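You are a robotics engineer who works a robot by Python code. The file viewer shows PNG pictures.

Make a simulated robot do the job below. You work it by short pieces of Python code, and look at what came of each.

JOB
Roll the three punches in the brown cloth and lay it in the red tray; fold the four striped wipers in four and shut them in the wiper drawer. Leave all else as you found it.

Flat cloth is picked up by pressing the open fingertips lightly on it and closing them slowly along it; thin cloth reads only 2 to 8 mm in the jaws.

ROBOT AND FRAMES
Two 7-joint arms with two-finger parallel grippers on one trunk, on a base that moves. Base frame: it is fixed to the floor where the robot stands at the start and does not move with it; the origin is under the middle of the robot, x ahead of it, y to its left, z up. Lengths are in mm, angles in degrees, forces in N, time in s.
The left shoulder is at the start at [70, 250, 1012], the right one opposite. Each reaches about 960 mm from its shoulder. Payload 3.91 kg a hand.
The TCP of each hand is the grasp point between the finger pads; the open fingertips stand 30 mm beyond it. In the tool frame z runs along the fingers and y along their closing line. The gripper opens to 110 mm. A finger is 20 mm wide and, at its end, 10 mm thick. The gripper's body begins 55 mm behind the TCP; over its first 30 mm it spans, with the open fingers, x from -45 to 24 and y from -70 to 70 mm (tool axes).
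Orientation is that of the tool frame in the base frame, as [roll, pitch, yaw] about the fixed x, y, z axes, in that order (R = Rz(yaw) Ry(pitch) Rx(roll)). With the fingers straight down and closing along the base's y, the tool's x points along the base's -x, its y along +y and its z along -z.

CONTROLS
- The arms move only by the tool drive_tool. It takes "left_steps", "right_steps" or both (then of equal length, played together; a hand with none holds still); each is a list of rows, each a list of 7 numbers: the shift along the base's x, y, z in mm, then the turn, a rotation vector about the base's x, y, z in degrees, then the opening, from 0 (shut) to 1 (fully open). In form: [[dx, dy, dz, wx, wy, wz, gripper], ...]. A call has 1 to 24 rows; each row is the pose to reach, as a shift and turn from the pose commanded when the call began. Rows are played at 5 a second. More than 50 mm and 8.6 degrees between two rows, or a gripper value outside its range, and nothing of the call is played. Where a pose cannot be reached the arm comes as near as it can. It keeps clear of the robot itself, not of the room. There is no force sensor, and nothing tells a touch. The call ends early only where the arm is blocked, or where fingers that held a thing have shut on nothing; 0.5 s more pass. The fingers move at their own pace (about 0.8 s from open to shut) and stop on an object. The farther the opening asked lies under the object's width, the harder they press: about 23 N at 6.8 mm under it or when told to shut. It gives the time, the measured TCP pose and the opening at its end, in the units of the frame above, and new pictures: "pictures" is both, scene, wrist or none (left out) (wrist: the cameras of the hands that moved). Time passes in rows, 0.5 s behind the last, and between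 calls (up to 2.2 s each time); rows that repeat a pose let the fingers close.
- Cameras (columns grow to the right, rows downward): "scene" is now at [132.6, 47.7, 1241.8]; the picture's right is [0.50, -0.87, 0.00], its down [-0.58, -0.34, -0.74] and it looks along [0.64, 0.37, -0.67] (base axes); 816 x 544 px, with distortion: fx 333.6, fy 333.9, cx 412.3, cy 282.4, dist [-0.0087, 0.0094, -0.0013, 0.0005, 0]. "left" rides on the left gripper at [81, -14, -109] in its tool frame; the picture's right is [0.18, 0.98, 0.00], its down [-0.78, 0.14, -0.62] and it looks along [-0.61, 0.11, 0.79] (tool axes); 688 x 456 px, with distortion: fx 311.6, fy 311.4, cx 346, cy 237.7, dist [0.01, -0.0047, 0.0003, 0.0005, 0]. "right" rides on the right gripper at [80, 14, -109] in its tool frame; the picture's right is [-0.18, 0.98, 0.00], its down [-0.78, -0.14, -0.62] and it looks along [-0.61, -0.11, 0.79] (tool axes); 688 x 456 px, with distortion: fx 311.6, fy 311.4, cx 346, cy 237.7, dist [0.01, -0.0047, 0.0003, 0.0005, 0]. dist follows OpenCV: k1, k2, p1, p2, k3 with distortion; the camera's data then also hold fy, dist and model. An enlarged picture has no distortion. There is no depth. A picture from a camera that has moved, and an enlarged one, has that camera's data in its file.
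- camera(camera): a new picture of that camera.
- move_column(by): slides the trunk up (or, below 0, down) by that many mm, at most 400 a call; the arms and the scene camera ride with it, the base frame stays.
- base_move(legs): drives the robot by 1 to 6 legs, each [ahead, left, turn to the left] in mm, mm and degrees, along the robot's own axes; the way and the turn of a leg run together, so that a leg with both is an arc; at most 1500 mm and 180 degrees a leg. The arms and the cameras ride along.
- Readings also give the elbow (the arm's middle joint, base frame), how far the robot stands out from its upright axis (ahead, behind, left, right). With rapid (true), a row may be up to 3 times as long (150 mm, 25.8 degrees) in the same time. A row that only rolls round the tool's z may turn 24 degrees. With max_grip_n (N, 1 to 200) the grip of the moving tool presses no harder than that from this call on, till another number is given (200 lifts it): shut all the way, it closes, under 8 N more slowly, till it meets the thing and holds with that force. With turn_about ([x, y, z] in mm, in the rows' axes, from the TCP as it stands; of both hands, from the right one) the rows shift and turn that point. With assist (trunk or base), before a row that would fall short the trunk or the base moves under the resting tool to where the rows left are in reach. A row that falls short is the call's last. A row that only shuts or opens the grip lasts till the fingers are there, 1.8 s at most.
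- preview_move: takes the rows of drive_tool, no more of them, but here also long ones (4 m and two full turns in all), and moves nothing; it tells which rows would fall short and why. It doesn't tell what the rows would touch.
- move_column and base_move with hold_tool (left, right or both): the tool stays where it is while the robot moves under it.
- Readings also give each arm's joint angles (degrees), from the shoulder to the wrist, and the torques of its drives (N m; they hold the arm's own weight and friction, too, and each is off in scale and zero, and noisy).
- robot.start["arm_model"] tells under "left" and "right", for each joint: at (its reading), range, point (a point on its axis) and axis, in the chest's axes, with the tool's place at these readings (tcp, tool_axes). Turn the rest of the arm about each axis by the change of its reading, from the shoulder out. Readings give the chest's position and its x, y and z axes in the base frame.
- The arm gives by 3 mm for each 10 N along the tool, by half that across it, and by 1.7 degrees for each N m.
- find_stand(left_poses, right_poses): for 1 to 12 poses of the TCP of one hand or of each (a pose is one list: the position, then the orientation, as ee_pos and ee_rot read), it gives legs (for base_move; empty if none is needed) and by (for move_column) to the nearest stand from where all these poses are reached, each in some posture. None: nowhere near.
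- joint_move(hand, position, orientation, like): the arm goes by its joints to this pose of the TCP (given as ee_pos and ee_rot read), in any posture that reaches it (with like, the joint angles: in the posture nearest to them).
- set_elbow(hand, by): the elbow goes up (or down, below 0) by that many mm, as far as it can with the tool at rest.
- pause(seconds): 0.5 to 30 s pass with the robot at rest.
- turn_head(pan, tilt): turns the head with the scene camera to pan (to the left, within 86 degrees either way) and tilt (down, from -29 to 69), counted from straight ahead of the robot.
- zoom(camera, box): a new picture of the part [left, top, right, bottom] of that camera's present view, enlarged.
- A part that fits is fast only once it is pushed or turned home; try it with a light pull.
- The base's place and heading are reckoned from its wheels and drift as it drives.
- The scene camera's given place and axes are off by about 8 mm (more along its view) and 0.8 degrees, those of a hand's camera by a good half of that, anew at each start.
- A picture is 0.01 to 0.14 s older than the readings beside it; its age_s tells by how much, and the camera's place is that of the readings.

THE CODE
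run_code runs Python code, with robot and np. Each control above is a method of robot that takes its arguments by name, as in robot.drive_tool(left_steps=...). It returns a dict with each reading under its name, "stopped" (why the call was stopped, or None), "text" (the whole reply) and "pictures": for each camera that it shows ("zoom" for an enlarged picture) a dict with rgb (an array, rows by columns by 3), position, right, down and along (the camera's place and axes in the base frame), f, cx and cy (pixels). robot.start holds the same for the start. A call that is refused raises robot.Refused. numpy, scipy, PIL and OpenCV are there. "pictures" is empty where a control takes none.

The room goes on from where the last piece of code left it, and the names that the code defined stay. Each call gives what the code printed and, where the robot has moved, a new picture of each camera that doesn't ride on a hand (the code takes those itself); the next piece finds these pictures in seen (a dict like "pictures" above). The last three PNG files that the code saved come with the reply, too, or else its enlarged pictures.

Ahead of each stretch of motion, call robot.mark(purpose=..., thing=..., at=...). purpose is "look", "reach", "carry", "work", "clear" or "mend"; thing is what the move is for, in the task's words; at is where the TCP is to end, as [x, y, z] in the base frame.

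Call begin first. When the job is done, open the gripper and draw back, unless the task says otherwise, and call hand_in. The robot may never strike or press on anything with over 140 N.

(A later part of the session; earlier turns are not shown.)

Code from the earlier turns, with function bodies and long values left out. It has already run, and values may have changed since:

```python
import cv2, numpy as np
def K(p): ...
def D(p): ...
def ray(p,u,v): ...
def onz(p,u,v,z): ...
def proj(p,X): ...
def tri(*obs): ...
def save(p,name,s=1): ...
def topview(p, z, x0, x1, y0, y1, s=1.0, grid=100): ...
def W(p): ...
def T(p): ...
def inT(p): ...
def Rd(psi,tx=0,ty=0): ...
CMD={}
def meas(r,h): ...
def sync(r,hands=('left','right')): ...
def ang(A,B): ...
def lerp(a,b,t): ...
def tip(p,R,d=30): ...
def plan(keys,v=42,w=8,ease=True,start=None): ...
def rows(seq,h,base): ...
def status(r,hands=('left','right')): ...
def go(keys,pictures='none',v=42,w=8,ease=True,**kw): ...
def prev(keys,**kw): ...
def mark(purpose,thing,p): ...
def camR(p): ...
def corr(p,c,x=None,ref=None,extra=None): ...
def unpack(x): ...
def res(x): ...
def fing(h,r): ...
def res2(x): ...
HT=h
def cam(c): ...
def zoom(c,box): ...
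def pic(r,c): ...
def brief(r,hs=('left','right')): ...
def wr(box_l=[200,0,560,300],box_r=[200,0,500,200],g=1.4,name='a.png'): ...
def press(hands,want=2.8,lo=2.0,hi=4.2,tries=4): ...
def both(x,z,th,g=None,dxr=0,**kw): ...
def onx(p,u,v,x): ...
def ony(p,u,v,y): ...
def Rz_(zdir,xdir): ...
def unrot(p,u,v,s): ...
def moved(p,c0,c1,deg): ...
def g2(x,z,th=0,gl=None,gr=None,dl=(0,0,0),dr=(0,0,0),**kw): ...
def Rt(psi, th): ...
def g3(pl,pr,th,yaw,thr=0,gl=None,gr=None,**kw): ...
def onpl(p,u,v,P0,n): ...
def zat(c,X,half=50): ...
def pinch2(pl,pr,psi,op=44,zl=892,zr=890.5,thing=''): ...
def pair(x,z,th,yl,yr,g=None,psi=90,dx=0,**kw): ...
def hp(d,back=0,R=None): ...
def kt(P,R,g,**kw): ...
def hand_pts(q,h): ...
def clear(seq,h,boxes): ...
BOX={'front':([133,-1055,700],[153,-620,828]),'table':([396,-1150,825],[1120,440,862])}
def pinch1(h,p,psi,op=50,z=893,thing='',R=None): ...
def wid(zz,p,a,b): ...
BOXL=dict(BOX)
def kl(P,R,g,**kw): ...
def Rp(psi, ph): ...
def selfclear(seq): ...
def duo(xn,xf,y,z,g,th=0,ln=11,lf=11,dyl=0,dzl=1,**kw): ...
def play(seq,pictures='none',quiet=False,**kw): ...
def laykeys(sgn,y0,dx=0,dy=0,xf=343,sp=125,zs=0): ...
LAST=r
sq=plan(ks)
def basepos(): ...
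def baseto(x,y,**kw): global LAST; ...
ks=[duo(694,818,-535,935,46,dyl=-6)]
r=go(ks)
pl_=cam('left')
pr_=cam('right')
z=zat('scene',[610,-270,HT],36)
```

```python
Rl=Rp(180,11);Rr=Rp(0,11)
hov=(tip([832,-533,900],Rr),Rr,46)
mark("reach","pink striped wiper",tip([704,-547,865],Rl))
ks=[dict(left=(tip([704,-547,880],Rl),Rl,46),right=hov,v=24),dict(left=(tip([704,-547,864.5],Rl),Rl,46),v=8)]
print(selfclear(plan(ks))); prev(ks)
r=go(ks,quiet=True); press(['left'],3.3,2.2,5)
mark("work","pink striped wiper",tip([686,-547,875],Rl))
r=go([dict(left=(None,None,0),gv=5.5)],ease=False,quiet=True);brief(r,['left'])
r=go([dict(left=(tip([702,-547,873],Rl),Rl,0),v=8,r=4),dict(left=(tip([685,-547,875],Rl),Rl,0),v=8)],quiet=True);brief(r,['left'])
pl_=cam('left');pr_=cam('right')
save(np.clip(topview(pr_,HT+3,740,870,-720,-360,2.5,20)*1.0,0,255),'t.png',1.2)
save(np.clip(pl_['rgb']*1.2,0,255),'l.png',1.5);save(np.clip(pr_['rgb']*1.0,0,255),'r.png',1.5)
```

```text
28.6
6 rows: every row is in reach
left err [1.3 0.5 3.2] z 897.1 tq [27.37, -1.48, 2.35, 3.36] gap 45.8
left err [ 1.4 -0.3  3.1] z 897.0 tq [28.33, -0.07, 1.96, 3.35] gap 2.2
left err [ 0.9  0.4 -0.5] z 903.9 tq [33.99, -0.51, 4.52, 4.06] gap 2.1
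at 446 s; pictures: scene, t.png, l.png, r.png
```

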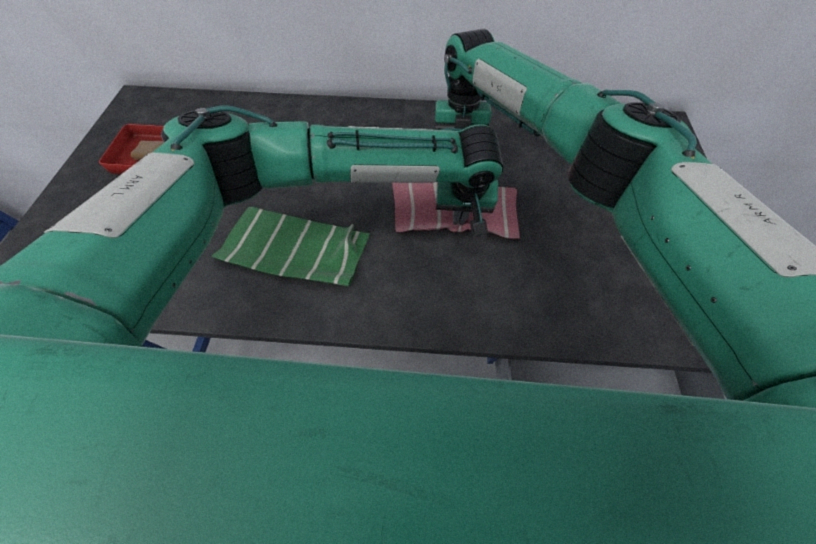

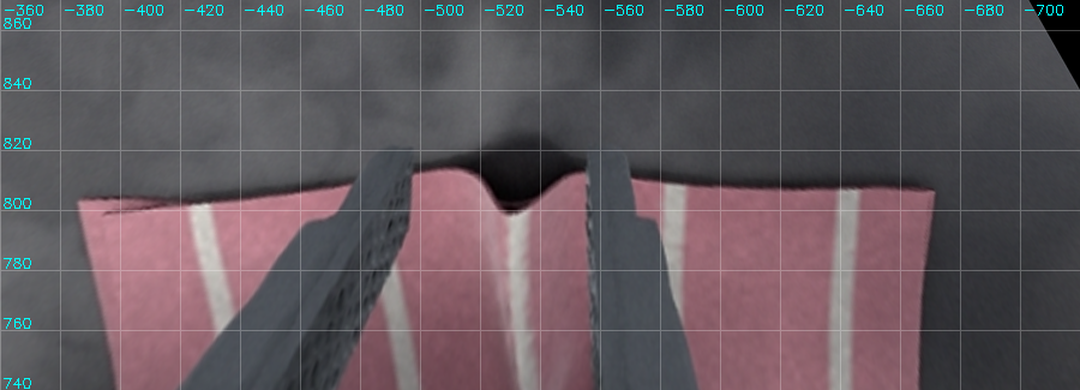

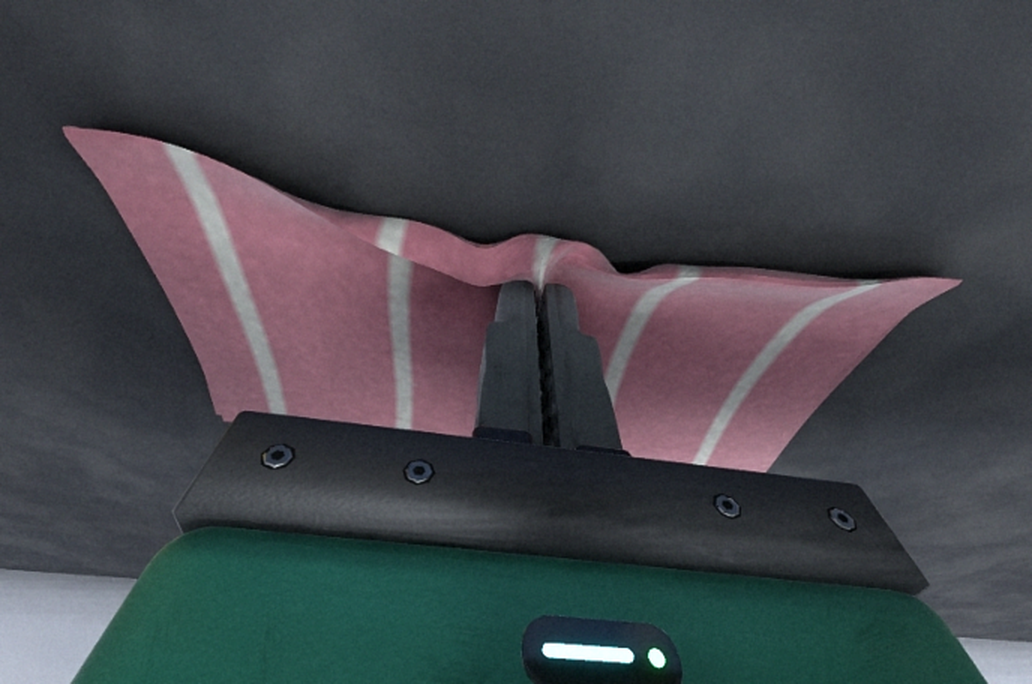

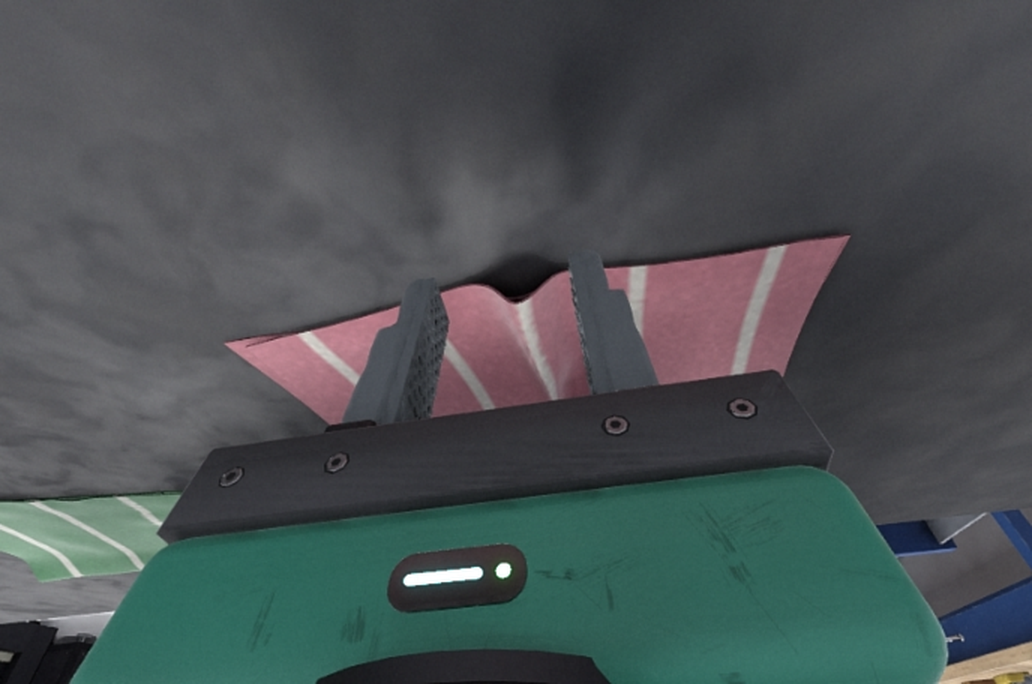

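```python
z=zoom('right',[285,160,405,240]); save(np.clip((z['rgb']/255.)**0.6*255,0,255),'z.png',1.2)
z2=zoom('right',[130,190,290,296]); save(np.clip((z2['rgb']/255.)**0.7*255,0,255),'z2.png',1.2)
print(z['position'])
```

```text
[ 942.7 -551.  1026. ]
at 446 s; pictures: z.png, z2.png
```

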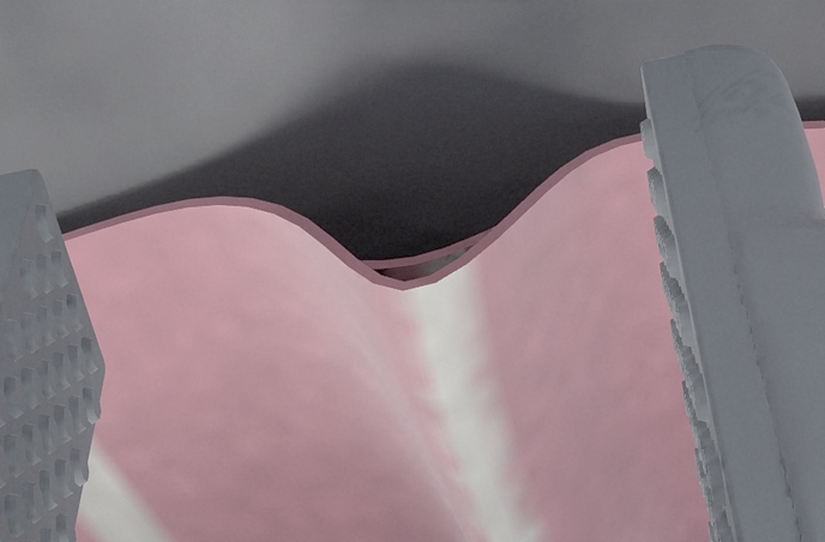

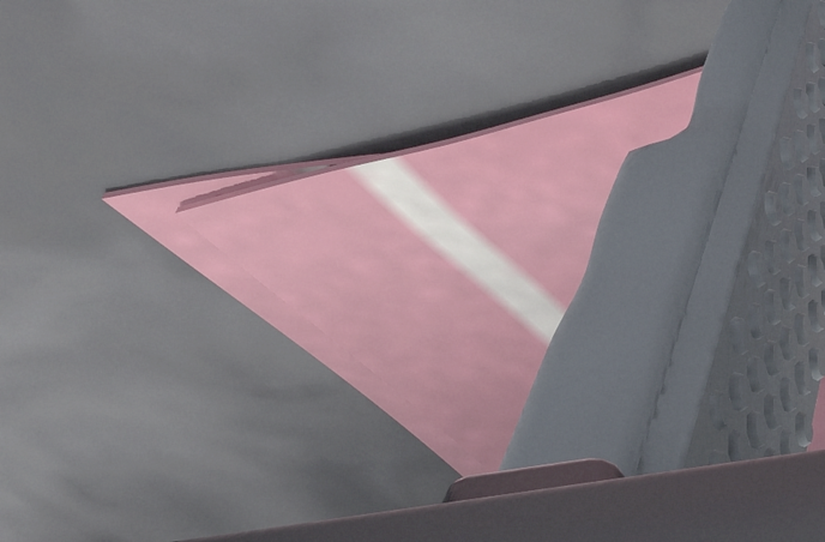

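```python
R15=Rp(0,15);R20=Rp(0,20);Rl14=Rp(180,14)
ks=[dict(right=(tip([812,-531,885],R15),R15,38),v=20,r=8),dict(right=(tip([810,-531,868],R15),R15,38),v=10)]
ks2=[dict(left=(tip([685,-547,875],Rl14),Rl14,0),right=(tip([803,-531,890],R20),R20,0),v=14,r=10),dict(right=(tip([779,-531,884],R20),R20,0),v=14,r=6),dict(right=(tip([778,-531,874],R20),R20,0),v=10)]
print(selfclear(plan(ks+ks2))); prev(ks+ks2)
mark("work","pink striped wiper",tip([778,-531,874],R20))
r=go(ks,quiet=True); brief(r,['right'])
r=go([dict(right=(None,None,0),gv=8)],ease=False,quiet=True);brief(r,['right'])
r=go(ks2,quiet=True); brief(r)
pr_=cam('right')
save(np.clip(topview(pr_,HT+2,740,850,-680,-400,3.5,10)*1.0,0,255),'t.png',1.2)
z=zoom('right',[225,120,465,280]); save(np.clip((z['rgb']/255.)**0.8*255,0,255),'z.png',1.2)
```

```text
26.2
8 rows: every row is in reach
right err [ 0.5  1.3 -1.1] z 895.9 tq [27.38, -0.71, 5.38, 2.55] gap 38.4
right err [ 0.7  0.9 -1. ] z 896.0 tq [27.47, -0.49, 5.67, 2.33] gap 2.4
left err [ 0.8  0.5 -0.7] z 903.4 tq [34.28, -1.12, 4.55, 4.48] gap 2.1
right err [ 0.4  0.6 -0.8] z 901.4 tq [27.76, 0.08, 6.26, 3.06] gap 2.4
at 452 s; pictures: scene, t.png, z.png
```

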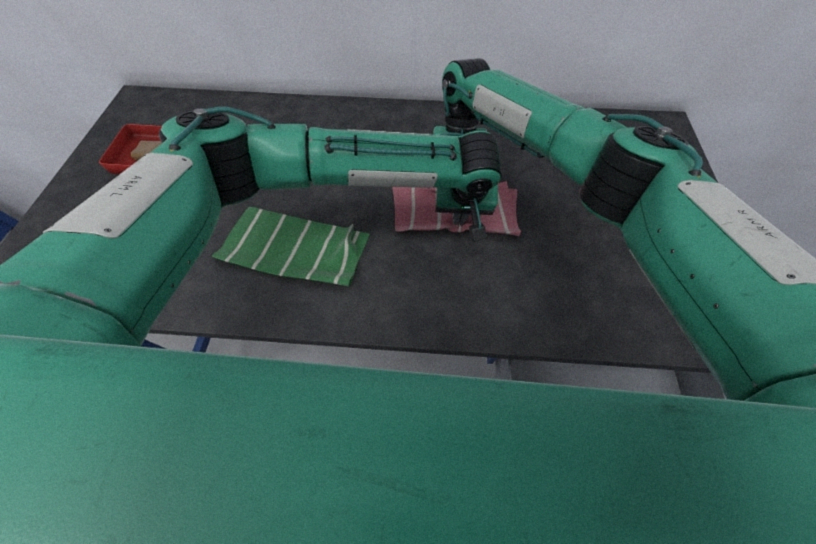

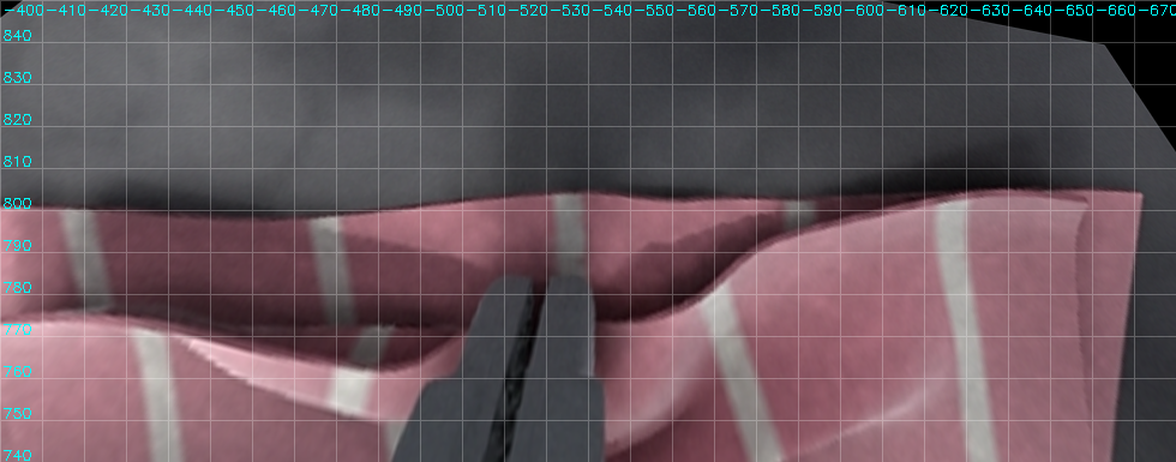

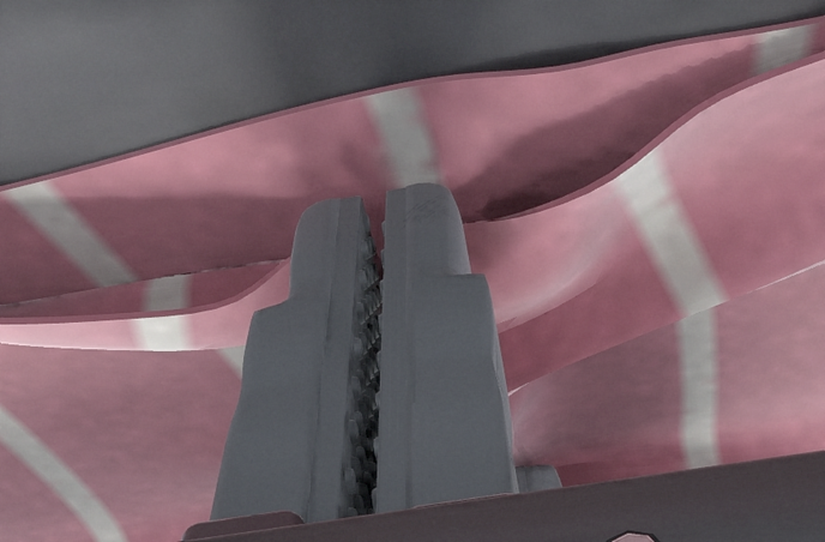

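```python
ks=[dict(right=(tip([780,-531,874],R20),R20,14),gv=12),dict(right=(tip([794,-531,873],R15),R15,46),gv=14,v=10,r=3),dict(right=(tip([794,-531,863.3],R15),R15,46),v=7)]
print(selfclear(plan(ks)))
mark("reach","pink striped wiper",tip([794,-531,864],R15))
r=go(ks,quiet=True); press(['right'],3.3,2.2,5)
z=zoom('right',[165,100,525,340]); save(np.clip((z['rgb']/255.)**0.8*255,0,255),'z0.png',1.2)
mark("work","pink striped wiper",tip([794,-531,864],R15))
r=go([dict(right=(None,None,0),gv=5.5)],ease=False,quiet=True);brief(r)
z=zoom('right',[165,100,525,340]); save(np.clip((z['rgb']/255.)**0.8*255,0,255),'z.png',1.2)
```

```text
27.0
right err [0.8 1.7 2.3] z 894.6 tq [23.13, -0.03, 4.79, 2.25] gap 45.9
left err [ 0.9  0.7 -0.3] z 903.8 tq [33.73, -1.0, 4.49, 4.42] gap 2.1
right err [1.5 0.4 2.3] z 894.6 tq [22.31, -0.18, 4.81, 2.7] gap 7.7
at 462 s; pictures: scene, z0.png, z.png
```

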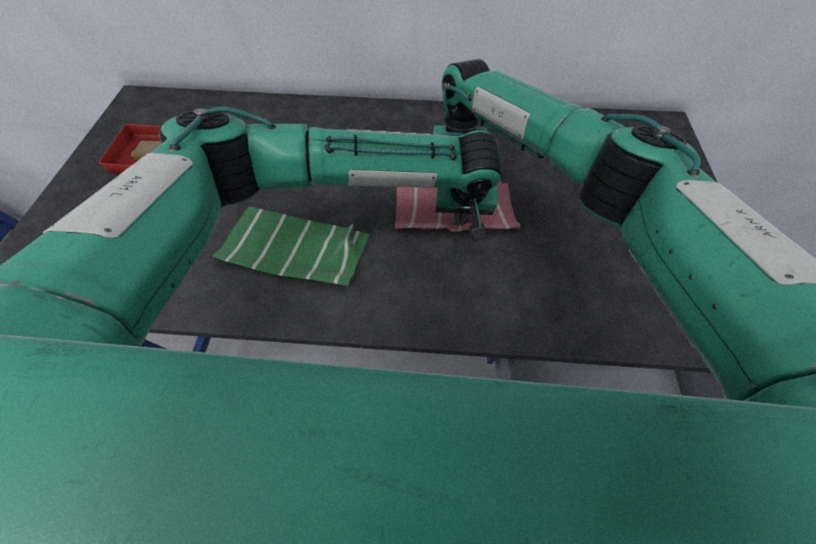

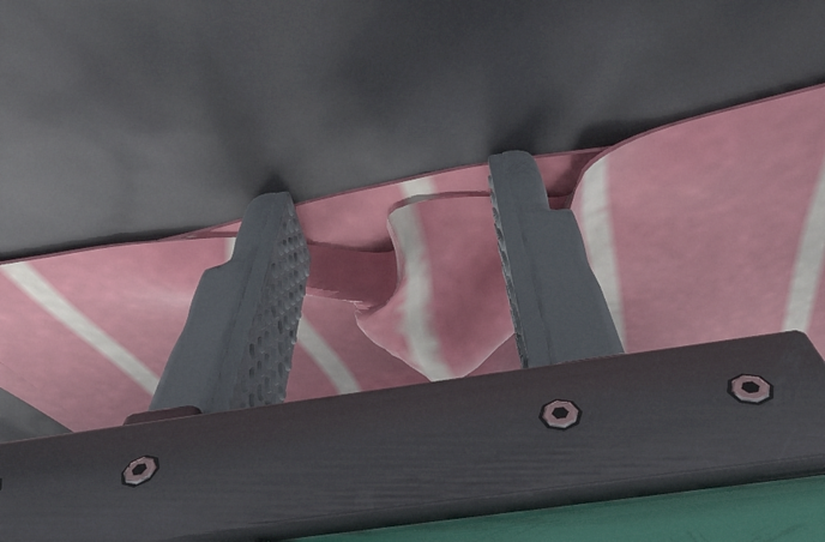

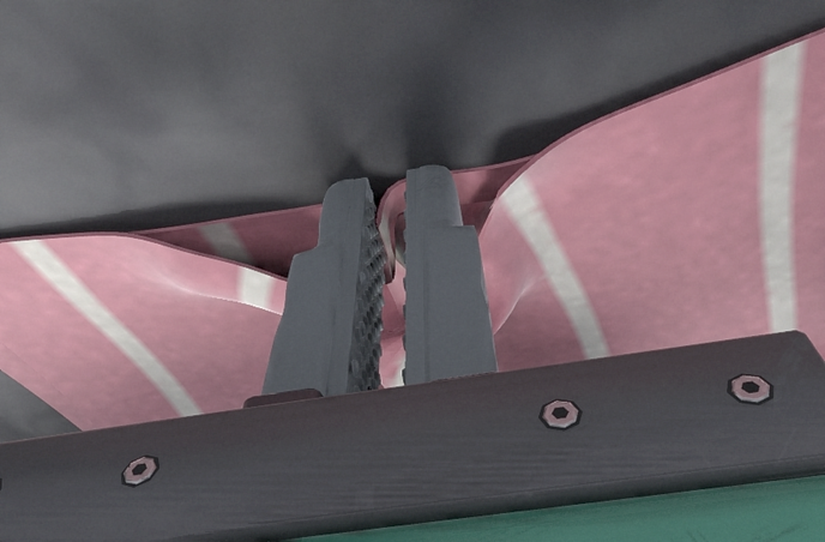

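```python
mark("work","pink striped wiper",[740,-540,1050])
ks=[duo(680,795,-531,925,0,dyl=-12,ln=14,lf=14,v=18)]
print(selfclear(plan(ks)))
r=go(ks); brief(r)
pl_=cam('left');pr_=cam('right')
save(np.clip(pl_['rgb']*1.2,0,255),'l.png',1.5);save(np.clip(pr_['rgb']*1.0,0,255),'r.png',1.5)
z=zoom('right',[245,120,445,260]); save(np.clip((z['rgb']/255.)**0.8*255,0,255),'z.png',1.2)
```

```text
32.0
t 463.8 rows 5
 left: pos [ 674.3 -542.2  955.5] err [1.6 0.8 0.4] angerr 0.3 gap 2.2 q [76, 12, -92, 92, 62, -84, 83]
 right: pos [ 803.  -529.7  952.5] err [ 0.8  1.3 -0.6] angerr 0.2 gap 3.9 q [77, 4, -85, 45, -94, 95, 39]
left err [1.6 0.8 0.4] z 955.5 tq [33.55, -1.2, 4.58, 3.88] gap 2.2
right err [ 0.8  1.3 -0.6] z 952.5 tq [27.47, 0.54, 7.57, 2.44] gap 3.9
at 464 s; pictures: scene, l.png, r.png, z.png
```

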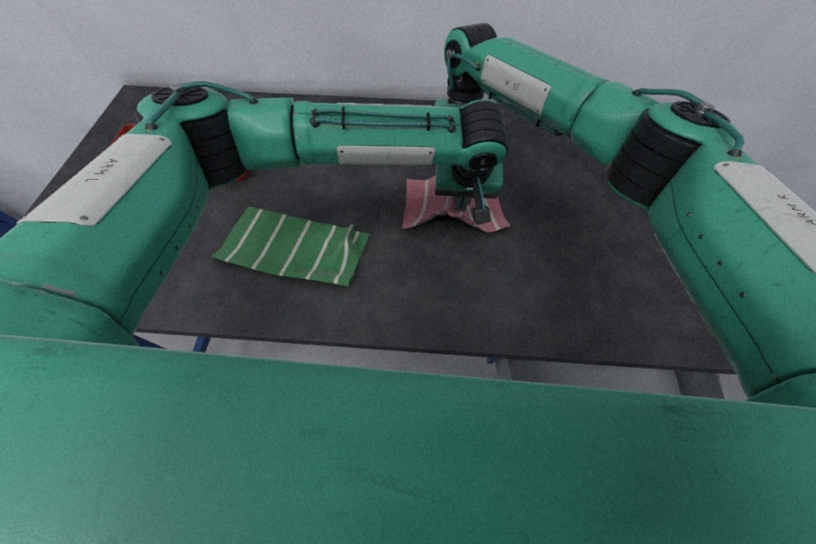

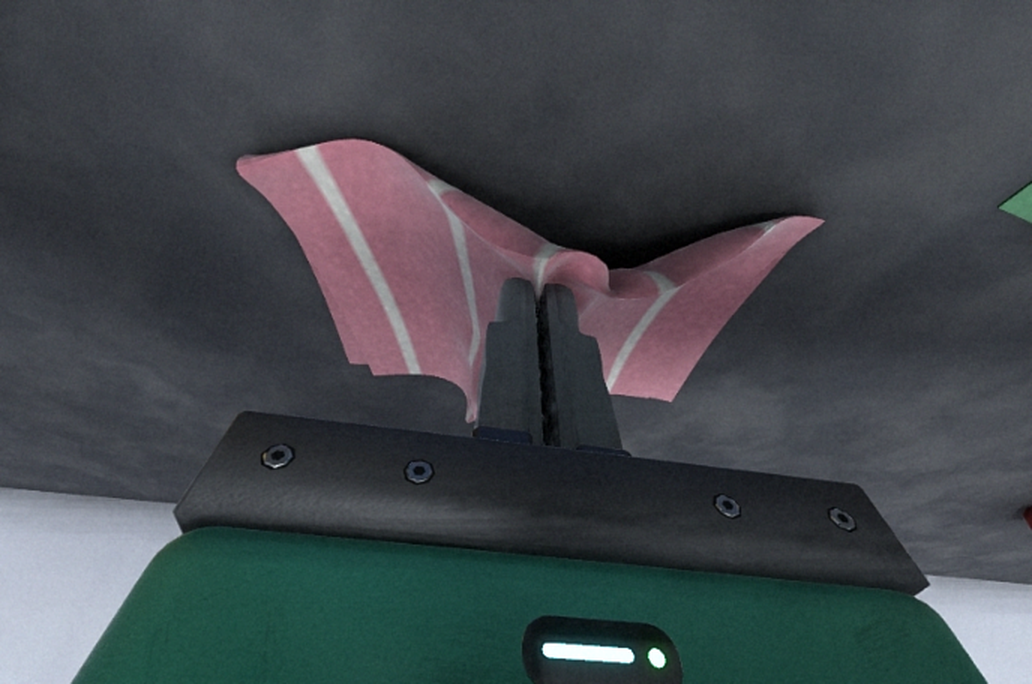

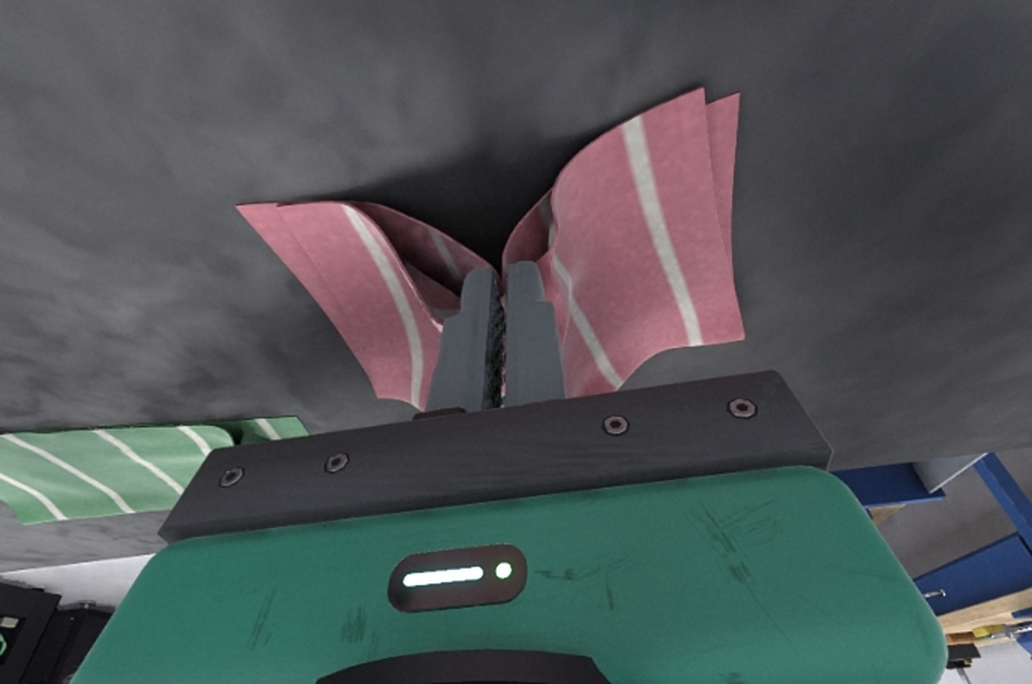

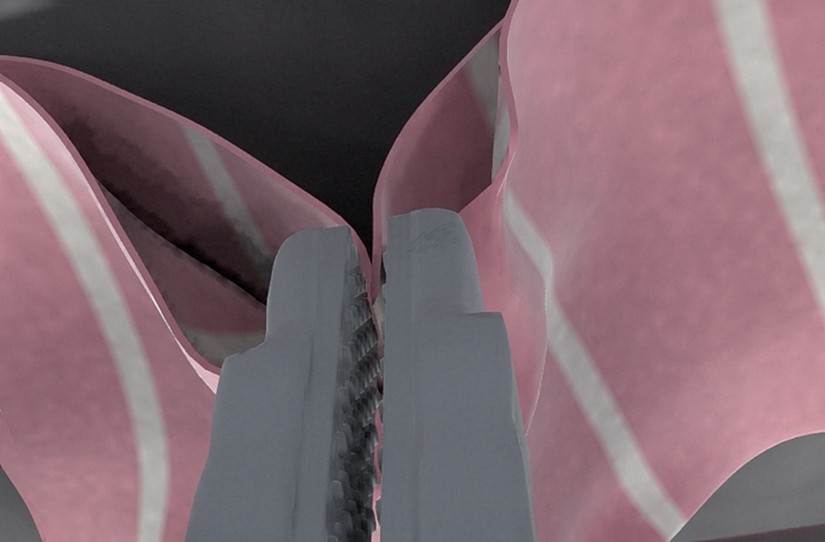

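```python
mark("carry","pink striped wiper",[690,-540,1050])
r=go([duo(672,794,-532,1005,0,dyl=-9,ln=12,lf=12,v=24,r=15),duo(628,751,-535,1022,0,dyl=-7,v=26)]); brief(r)
pl_=cam('left');pr_=cam('right')
save(np.clip(pl_['rgb']*1.2,0,255),'l.png',1.5);save(np.clip(pr_['rgb']*1.0,0,255),'r.png',1.5)
z=zat('scene',[660,-540,HT+80],50)
save(np.clip(z['rgb']*1.4,0,255),'z.png',1.2)
```

```text
t 465.5 rows 6
 left: pos [ 624.1 -540.9 1052.2] err [ 1.8  1.1 -0.2] angerr 0.2 gap 2.1 q [83, 13, -86, 102, 72, -93, 89]
 right: pos [ 757.9 -534.1 1049.7] err [ 1.2  0.9 -0.7] angerr 0.1 gap 3.9 q [82, 13, -82, 68, -91, 100, 53]
left err [ 1.8  1.1 -0.2] z 1052.2 tq [33.31, -0.31, 4.81, 3.48] gap 2.1
right err [ 1.2  0.9 -0.7] z 1049.7 tq [25.99, 0.97, 9.76, 2.72] gap 3.9
at 467 s; pictures: scene, l.png, r.png, z.png
```

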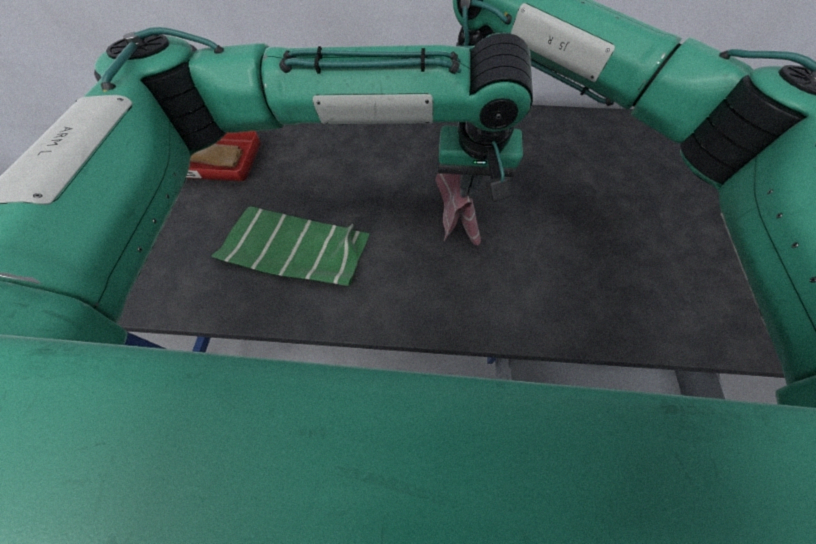

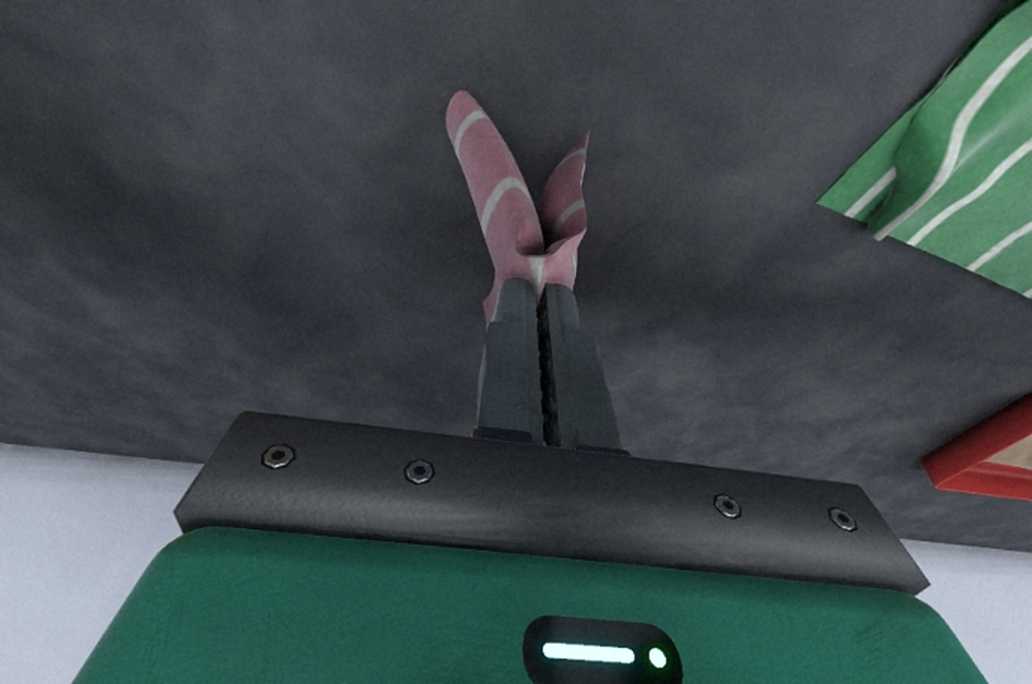

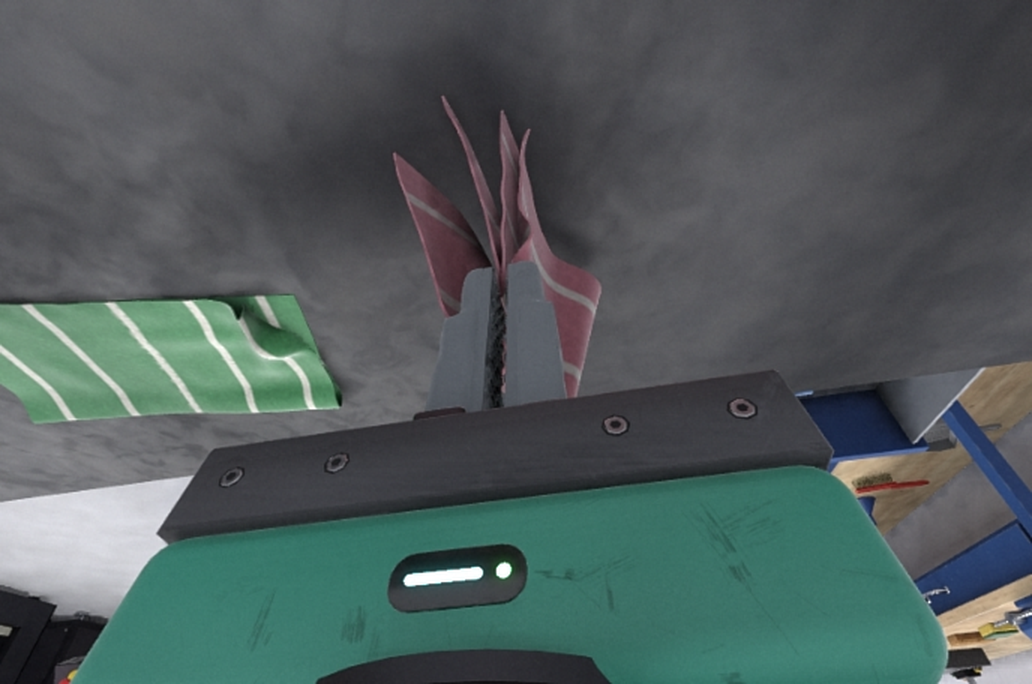

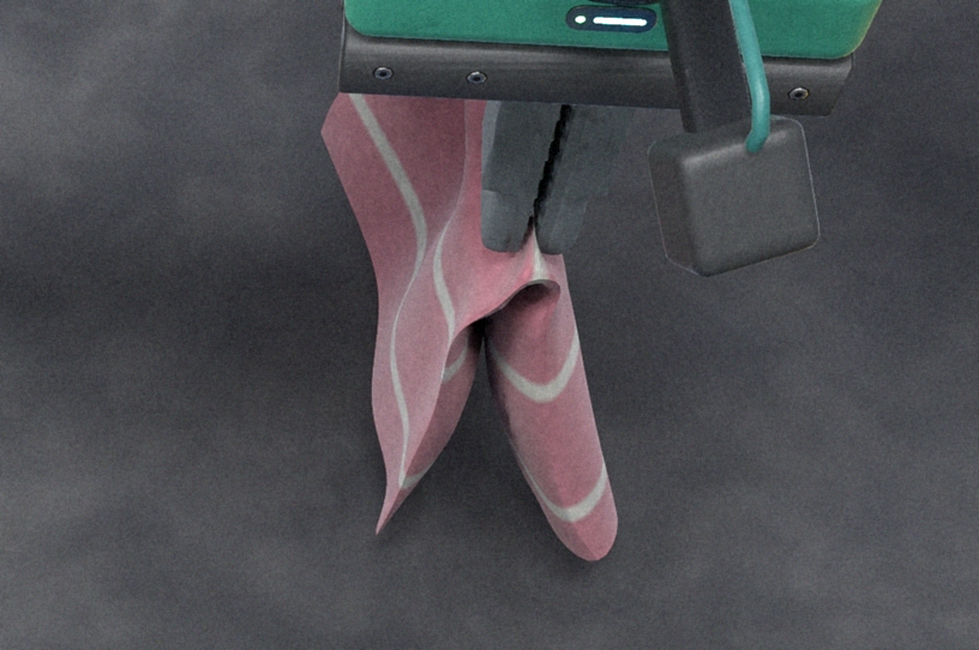

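```python
def laykeys2(sgn,y0,y1,zs,zend,xf=346,sp=123,dx=0,dy=0,ln=18,lf=5):
    D_=lambda xf_,y,z_,th,**kw:duo(xf_-sp+dx,xf_+dx,y+dy,z_,0,th=th*sgn,dyl=-6,**kw)
    return [D_(xf+20,y0,1012,0,r=50),D_(xf+2,y0,886+zs,18,r=20),D_(xf,y0+sgn*15,858+zs,22,r=15,v=25),D_(xf,y0+sgn*110,824+zs,22,r=30,v=25),
        D_(xf,y1-sgn*25,zend+8,17,ln=ln-1,lf=lf+1,v=25,r=15),D_(xf,y1,zend,15,ln=ln,lf=lf,v=25)]
p,_=basepos()
for bx,by in((-158,-767),(-190,-800)):
    print(bx,by,end=' '); prev(laykeys2(-1,-722,-922,22,772,dx=p[0]-bx,dy=p[1]-by))
```

```text
-158 -767 17 rows: every row is in reach
-190 -800 17 rows: every row is in reach
at 467 s; pictures: scene
```

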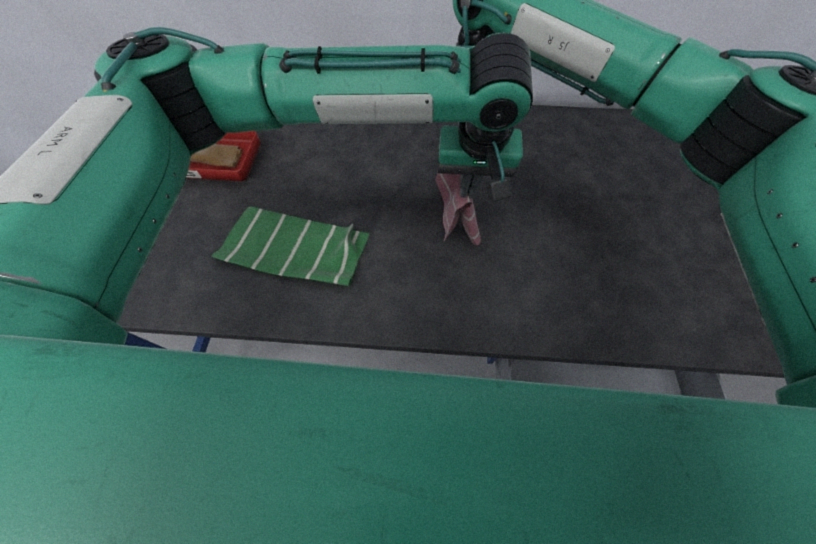

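```python
mark("carry","pink striped wiper",[435,-825,1050])
r=baseto(-158,-765)
pl_=cam('left');pr_=cam('right')
z=zat('scene',[270,-840,740],55); save(np.clip(z['rgb']*1.5,0,255),'z.png',1.2)
zr=zat('right',[260,-830,740],70); save(np.clip(zr['rgb']*1.2,0,255),'zr.png',1.2)
z2=zat('scene',[270,-840,790],100)
save(np.clip(np.vstack([topview(pr_,HT,370,430,-1080,-600,2,20),topview(z2,HT,370,430,-1080,-600,2,20),topview(z2,828,100,200,-1080,-600,2,20),topview(z2,730,170,400,-1080,-600,2,20)])*1.4,0,255),'t.png',1.1)
```

```text
base None (array([-163.8, -769.2]), 13.4) [ 366.7 -831.2 1052.3] [ 500.2 -824.  1050. ]
at 471 s; pictures: scene, z.png, zr.png, t.png
```

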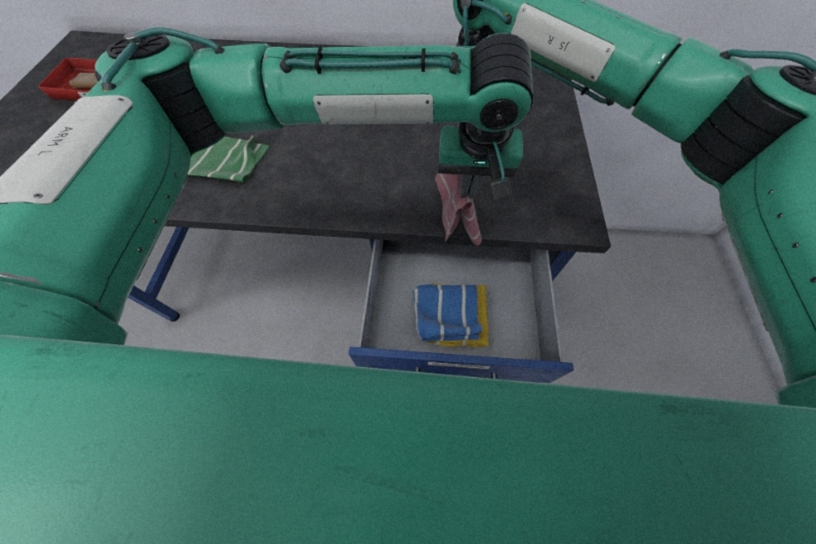

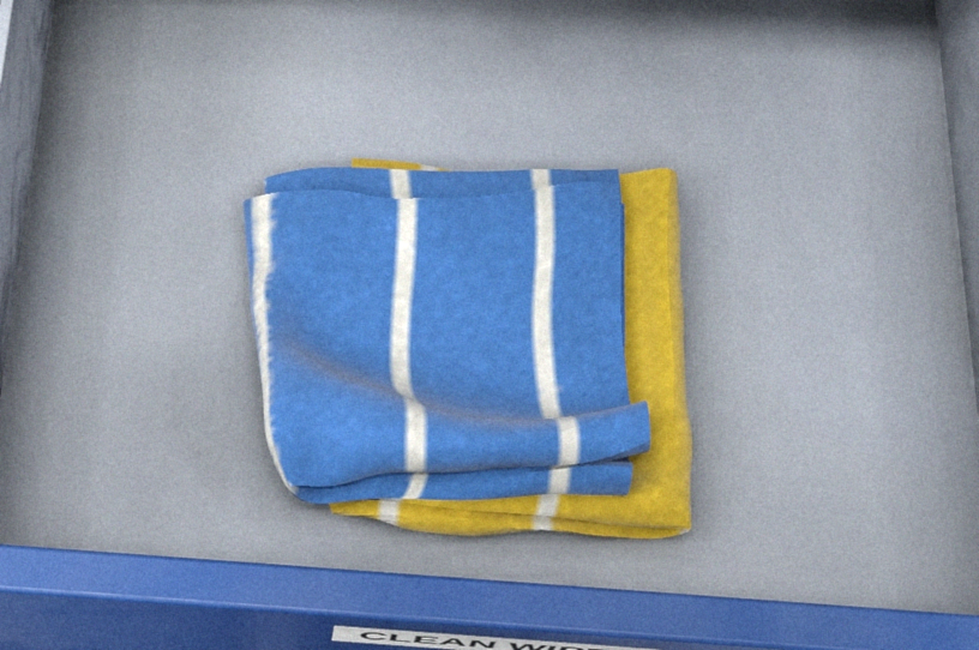

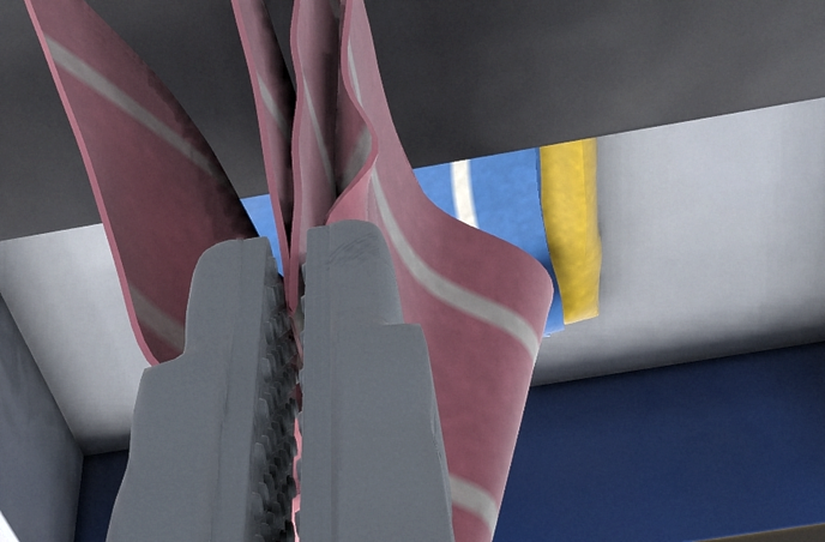

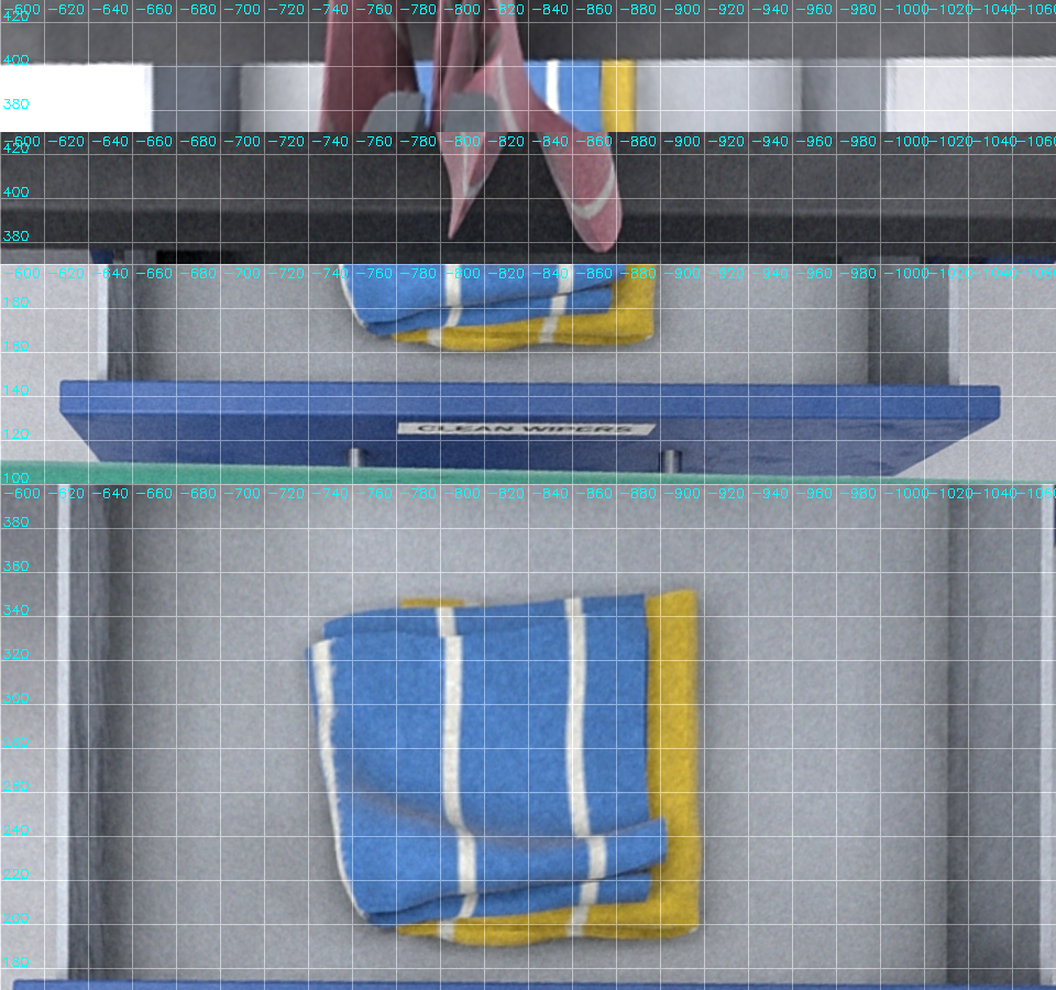

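```python
ks=laykeys2(-1,-722,-922,24,775,xf=345)
sq=plan(ks); print(selfclear(sq),clear(sq,'left',BOXL),clear(sq,'right',BOX)); prev(ks)
mn=min(min(v[0] for v in clear(sq,'left',BOXL).values()),min(v[0] for v in clear(sq,'right',BOX).values()))
if mn>8:
    mark("carry","pink striped wiper",[283,-930,803])
    r=go(ks); brief(r)
    pl_=cam('left');pr_=cam('right')
    save(np.clip(pl_['rgb']*1.4,0,255),'l.png',1.5);save(np.clip(pr_['rgb']*1.2,0,255),'r.png',1.5)
    z=zat('scene',[270,-840,740],55); save(np.clip(z['rgb']*1.5,0,255),'z.png',1.2)
```

```text
25.9 {'front': (19.9, 16), 'table': (141.5, 15), 'lwall': (112.2, 7), 'rwall': (28.5, 16), 'floor': (60.4, 16)} {'front': (139.6, 16), 'table': (14.1, 16), 'lwall': (111.7, 7), 'rwall': (30.2, 16), 'floor': (60.6, 16)}
17 rows: every row is in reach
t 474.6 rows 17
 left: pos [ 213.5 -935.4  803. ] err [ 0.8  0.  -0.6] angerr 0.1 gap 2.1 q [65, -14, -114, 85, 54, -92, 110]
 right: pos [ 347.5 -929.   802.3] err [-0.1  0.7 -0.6] angerr 0.3 gap 3.9 q [54, 40, -85, 97, -106, 66, 53]
left err [ 0.8  0.  -0.6] z 803.0 tq [25.32, -5.52, 3.67, 5.15] gap 2.1
right err [-0.1  0.7 -0.6] z 802.3 tq [18.21, 5.45, 9.24, 5.14] gap 3.9
at 475 s; pictures: scene, l.png, r.png, z.png
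```

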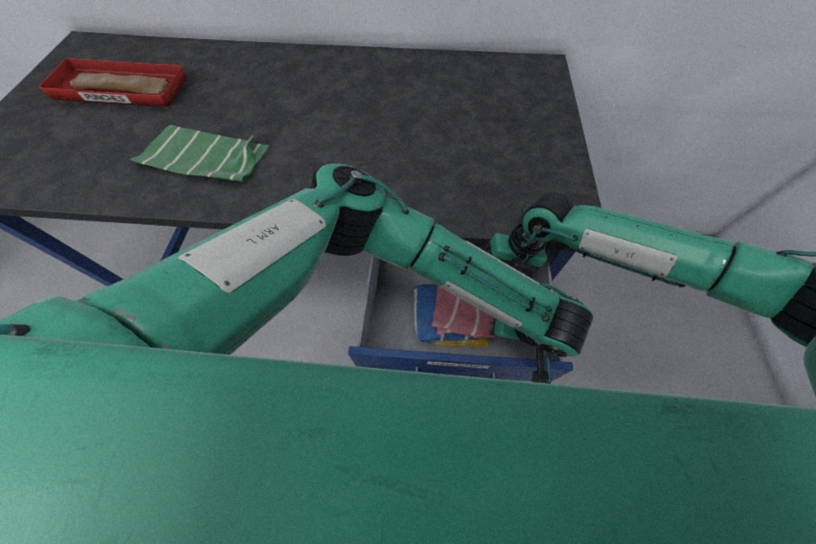

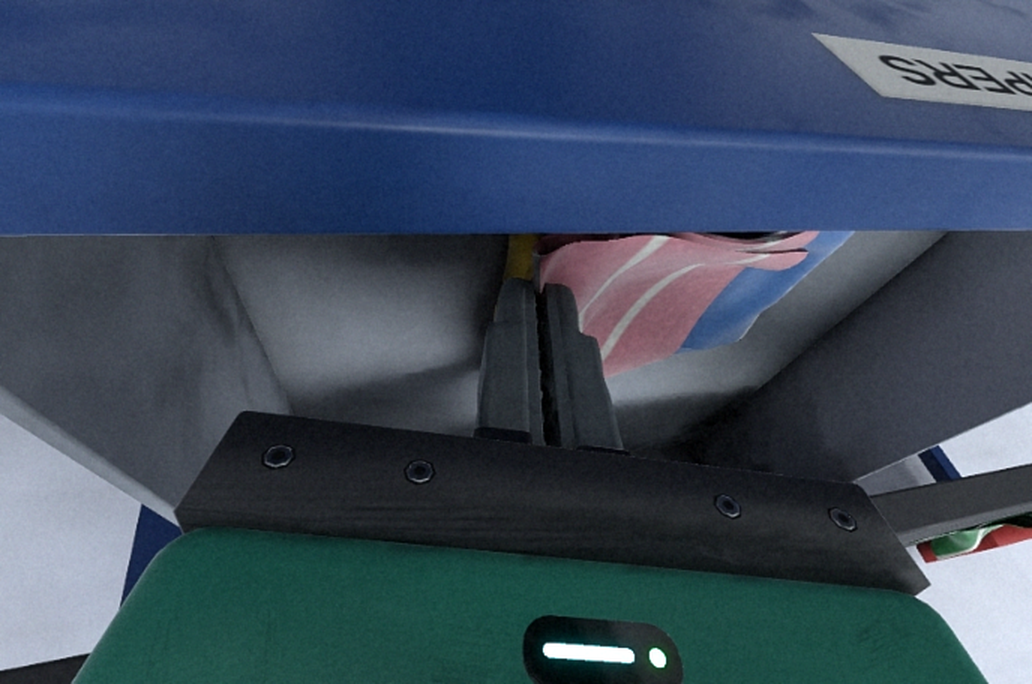

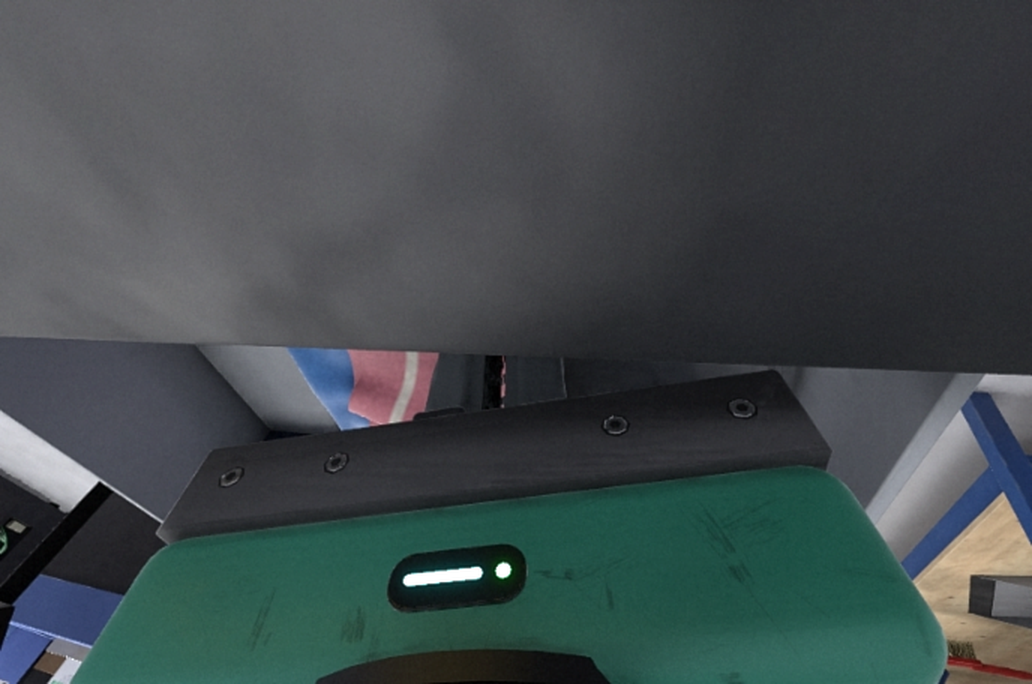

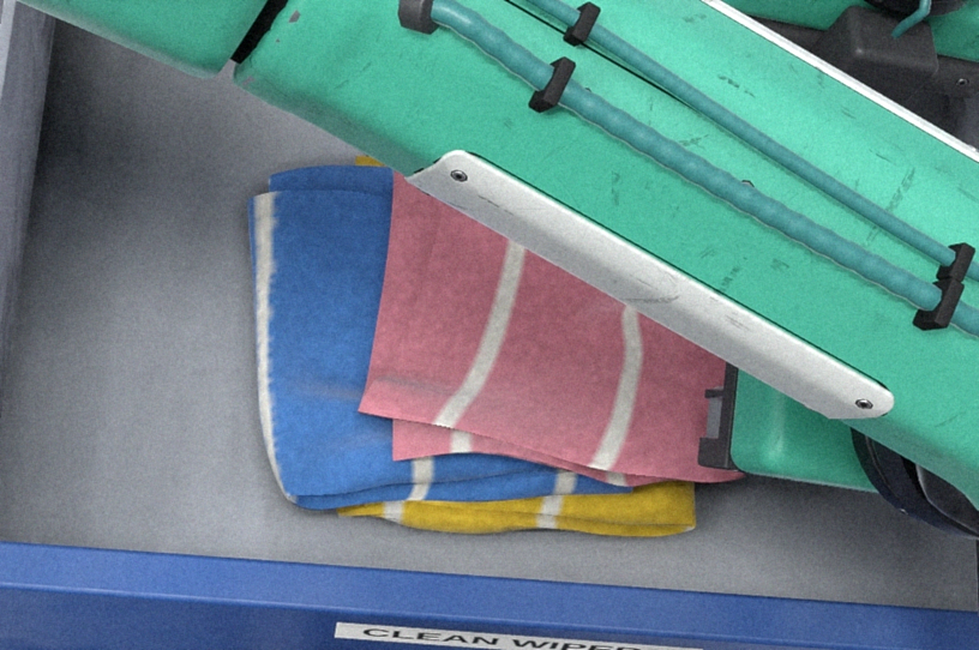

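```python
ks=[duo(222,345,-923,774,15,th=-15,dyl=-6,ln=18,lf=5,gv=8),duo(222,346,-948,780,19,th=-7,dyl=-6,ln=17,lf=6,v=14,r=10),
    duo(230,354,-945,860,26,th=0,dyl=-6,ln=13,lf=9,v=32,r=40),duo(310,438,-830,955,46,dyl=-6)]
sq=plan(ks); print(selfclear(sq),clear(sq,'left',BOXL),clear(sq,'right',BOX)); prev(ks)
mn=min(min(v[0] for v in clear(sq,'left',BOXL).values()),min(v[0] for v in clear(sq,'right',BOX).values()))
if mn>8:
    mark("clear","pink striped wiper",[374,-830,985])
    r=go(ks); brief(r)
    pl_=cam('left');pr_=cam('right')
    save(np.clip(pr_['rgb']*1.2,0,255),'r.png',1.5);save(np.clip(pl_['rgb']*1.3,0,255),'l.png',1.5)
    z=zat('scene',[270,-840,740],55); save(np.clip(z['rgb']*1.5,0,255),'z.png',1.2)
```

```text
28.4 {'front': (19.9, 0), 'table': (120.2, 9), 'lwall': (207.4, 10), 'rwall': (26.6, 2), 'floor': (58.0, 1)} {'front': (139.4, 1), 'table': (13.3, 1), 'lwall': (206.8, 10), 'rwall': (29.0, 1), 'floor': (58.2, 1)}
11 rows: every row is in reach
t 477.8 rows 11
 left: pos [ 304.2 -835.3  985.4] err [-0.1  0.7 -0. ] angerr 0.3 gap 46.3 q [80, 12, -95, 109, 67, -88, 100]
 right: pos [ 444.2 -829.8  983.7] err [0.4 0.2 0.3] angerr 0.2 gap 45.9 q [75, 19, -82, 81, -96, 96, 60]
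left err [-0.1  0.7 -0. ] z 985.4 tq [30.25, -0.81, 4.42, 3.43] gap 46.3
right err [0.4 0.2 0.3] z 983.7 tq [23.8, 2.15, 10.37, 3.51] gap 45.9
at 478 s; pictures: scene, r.png, l.png, z.png
```

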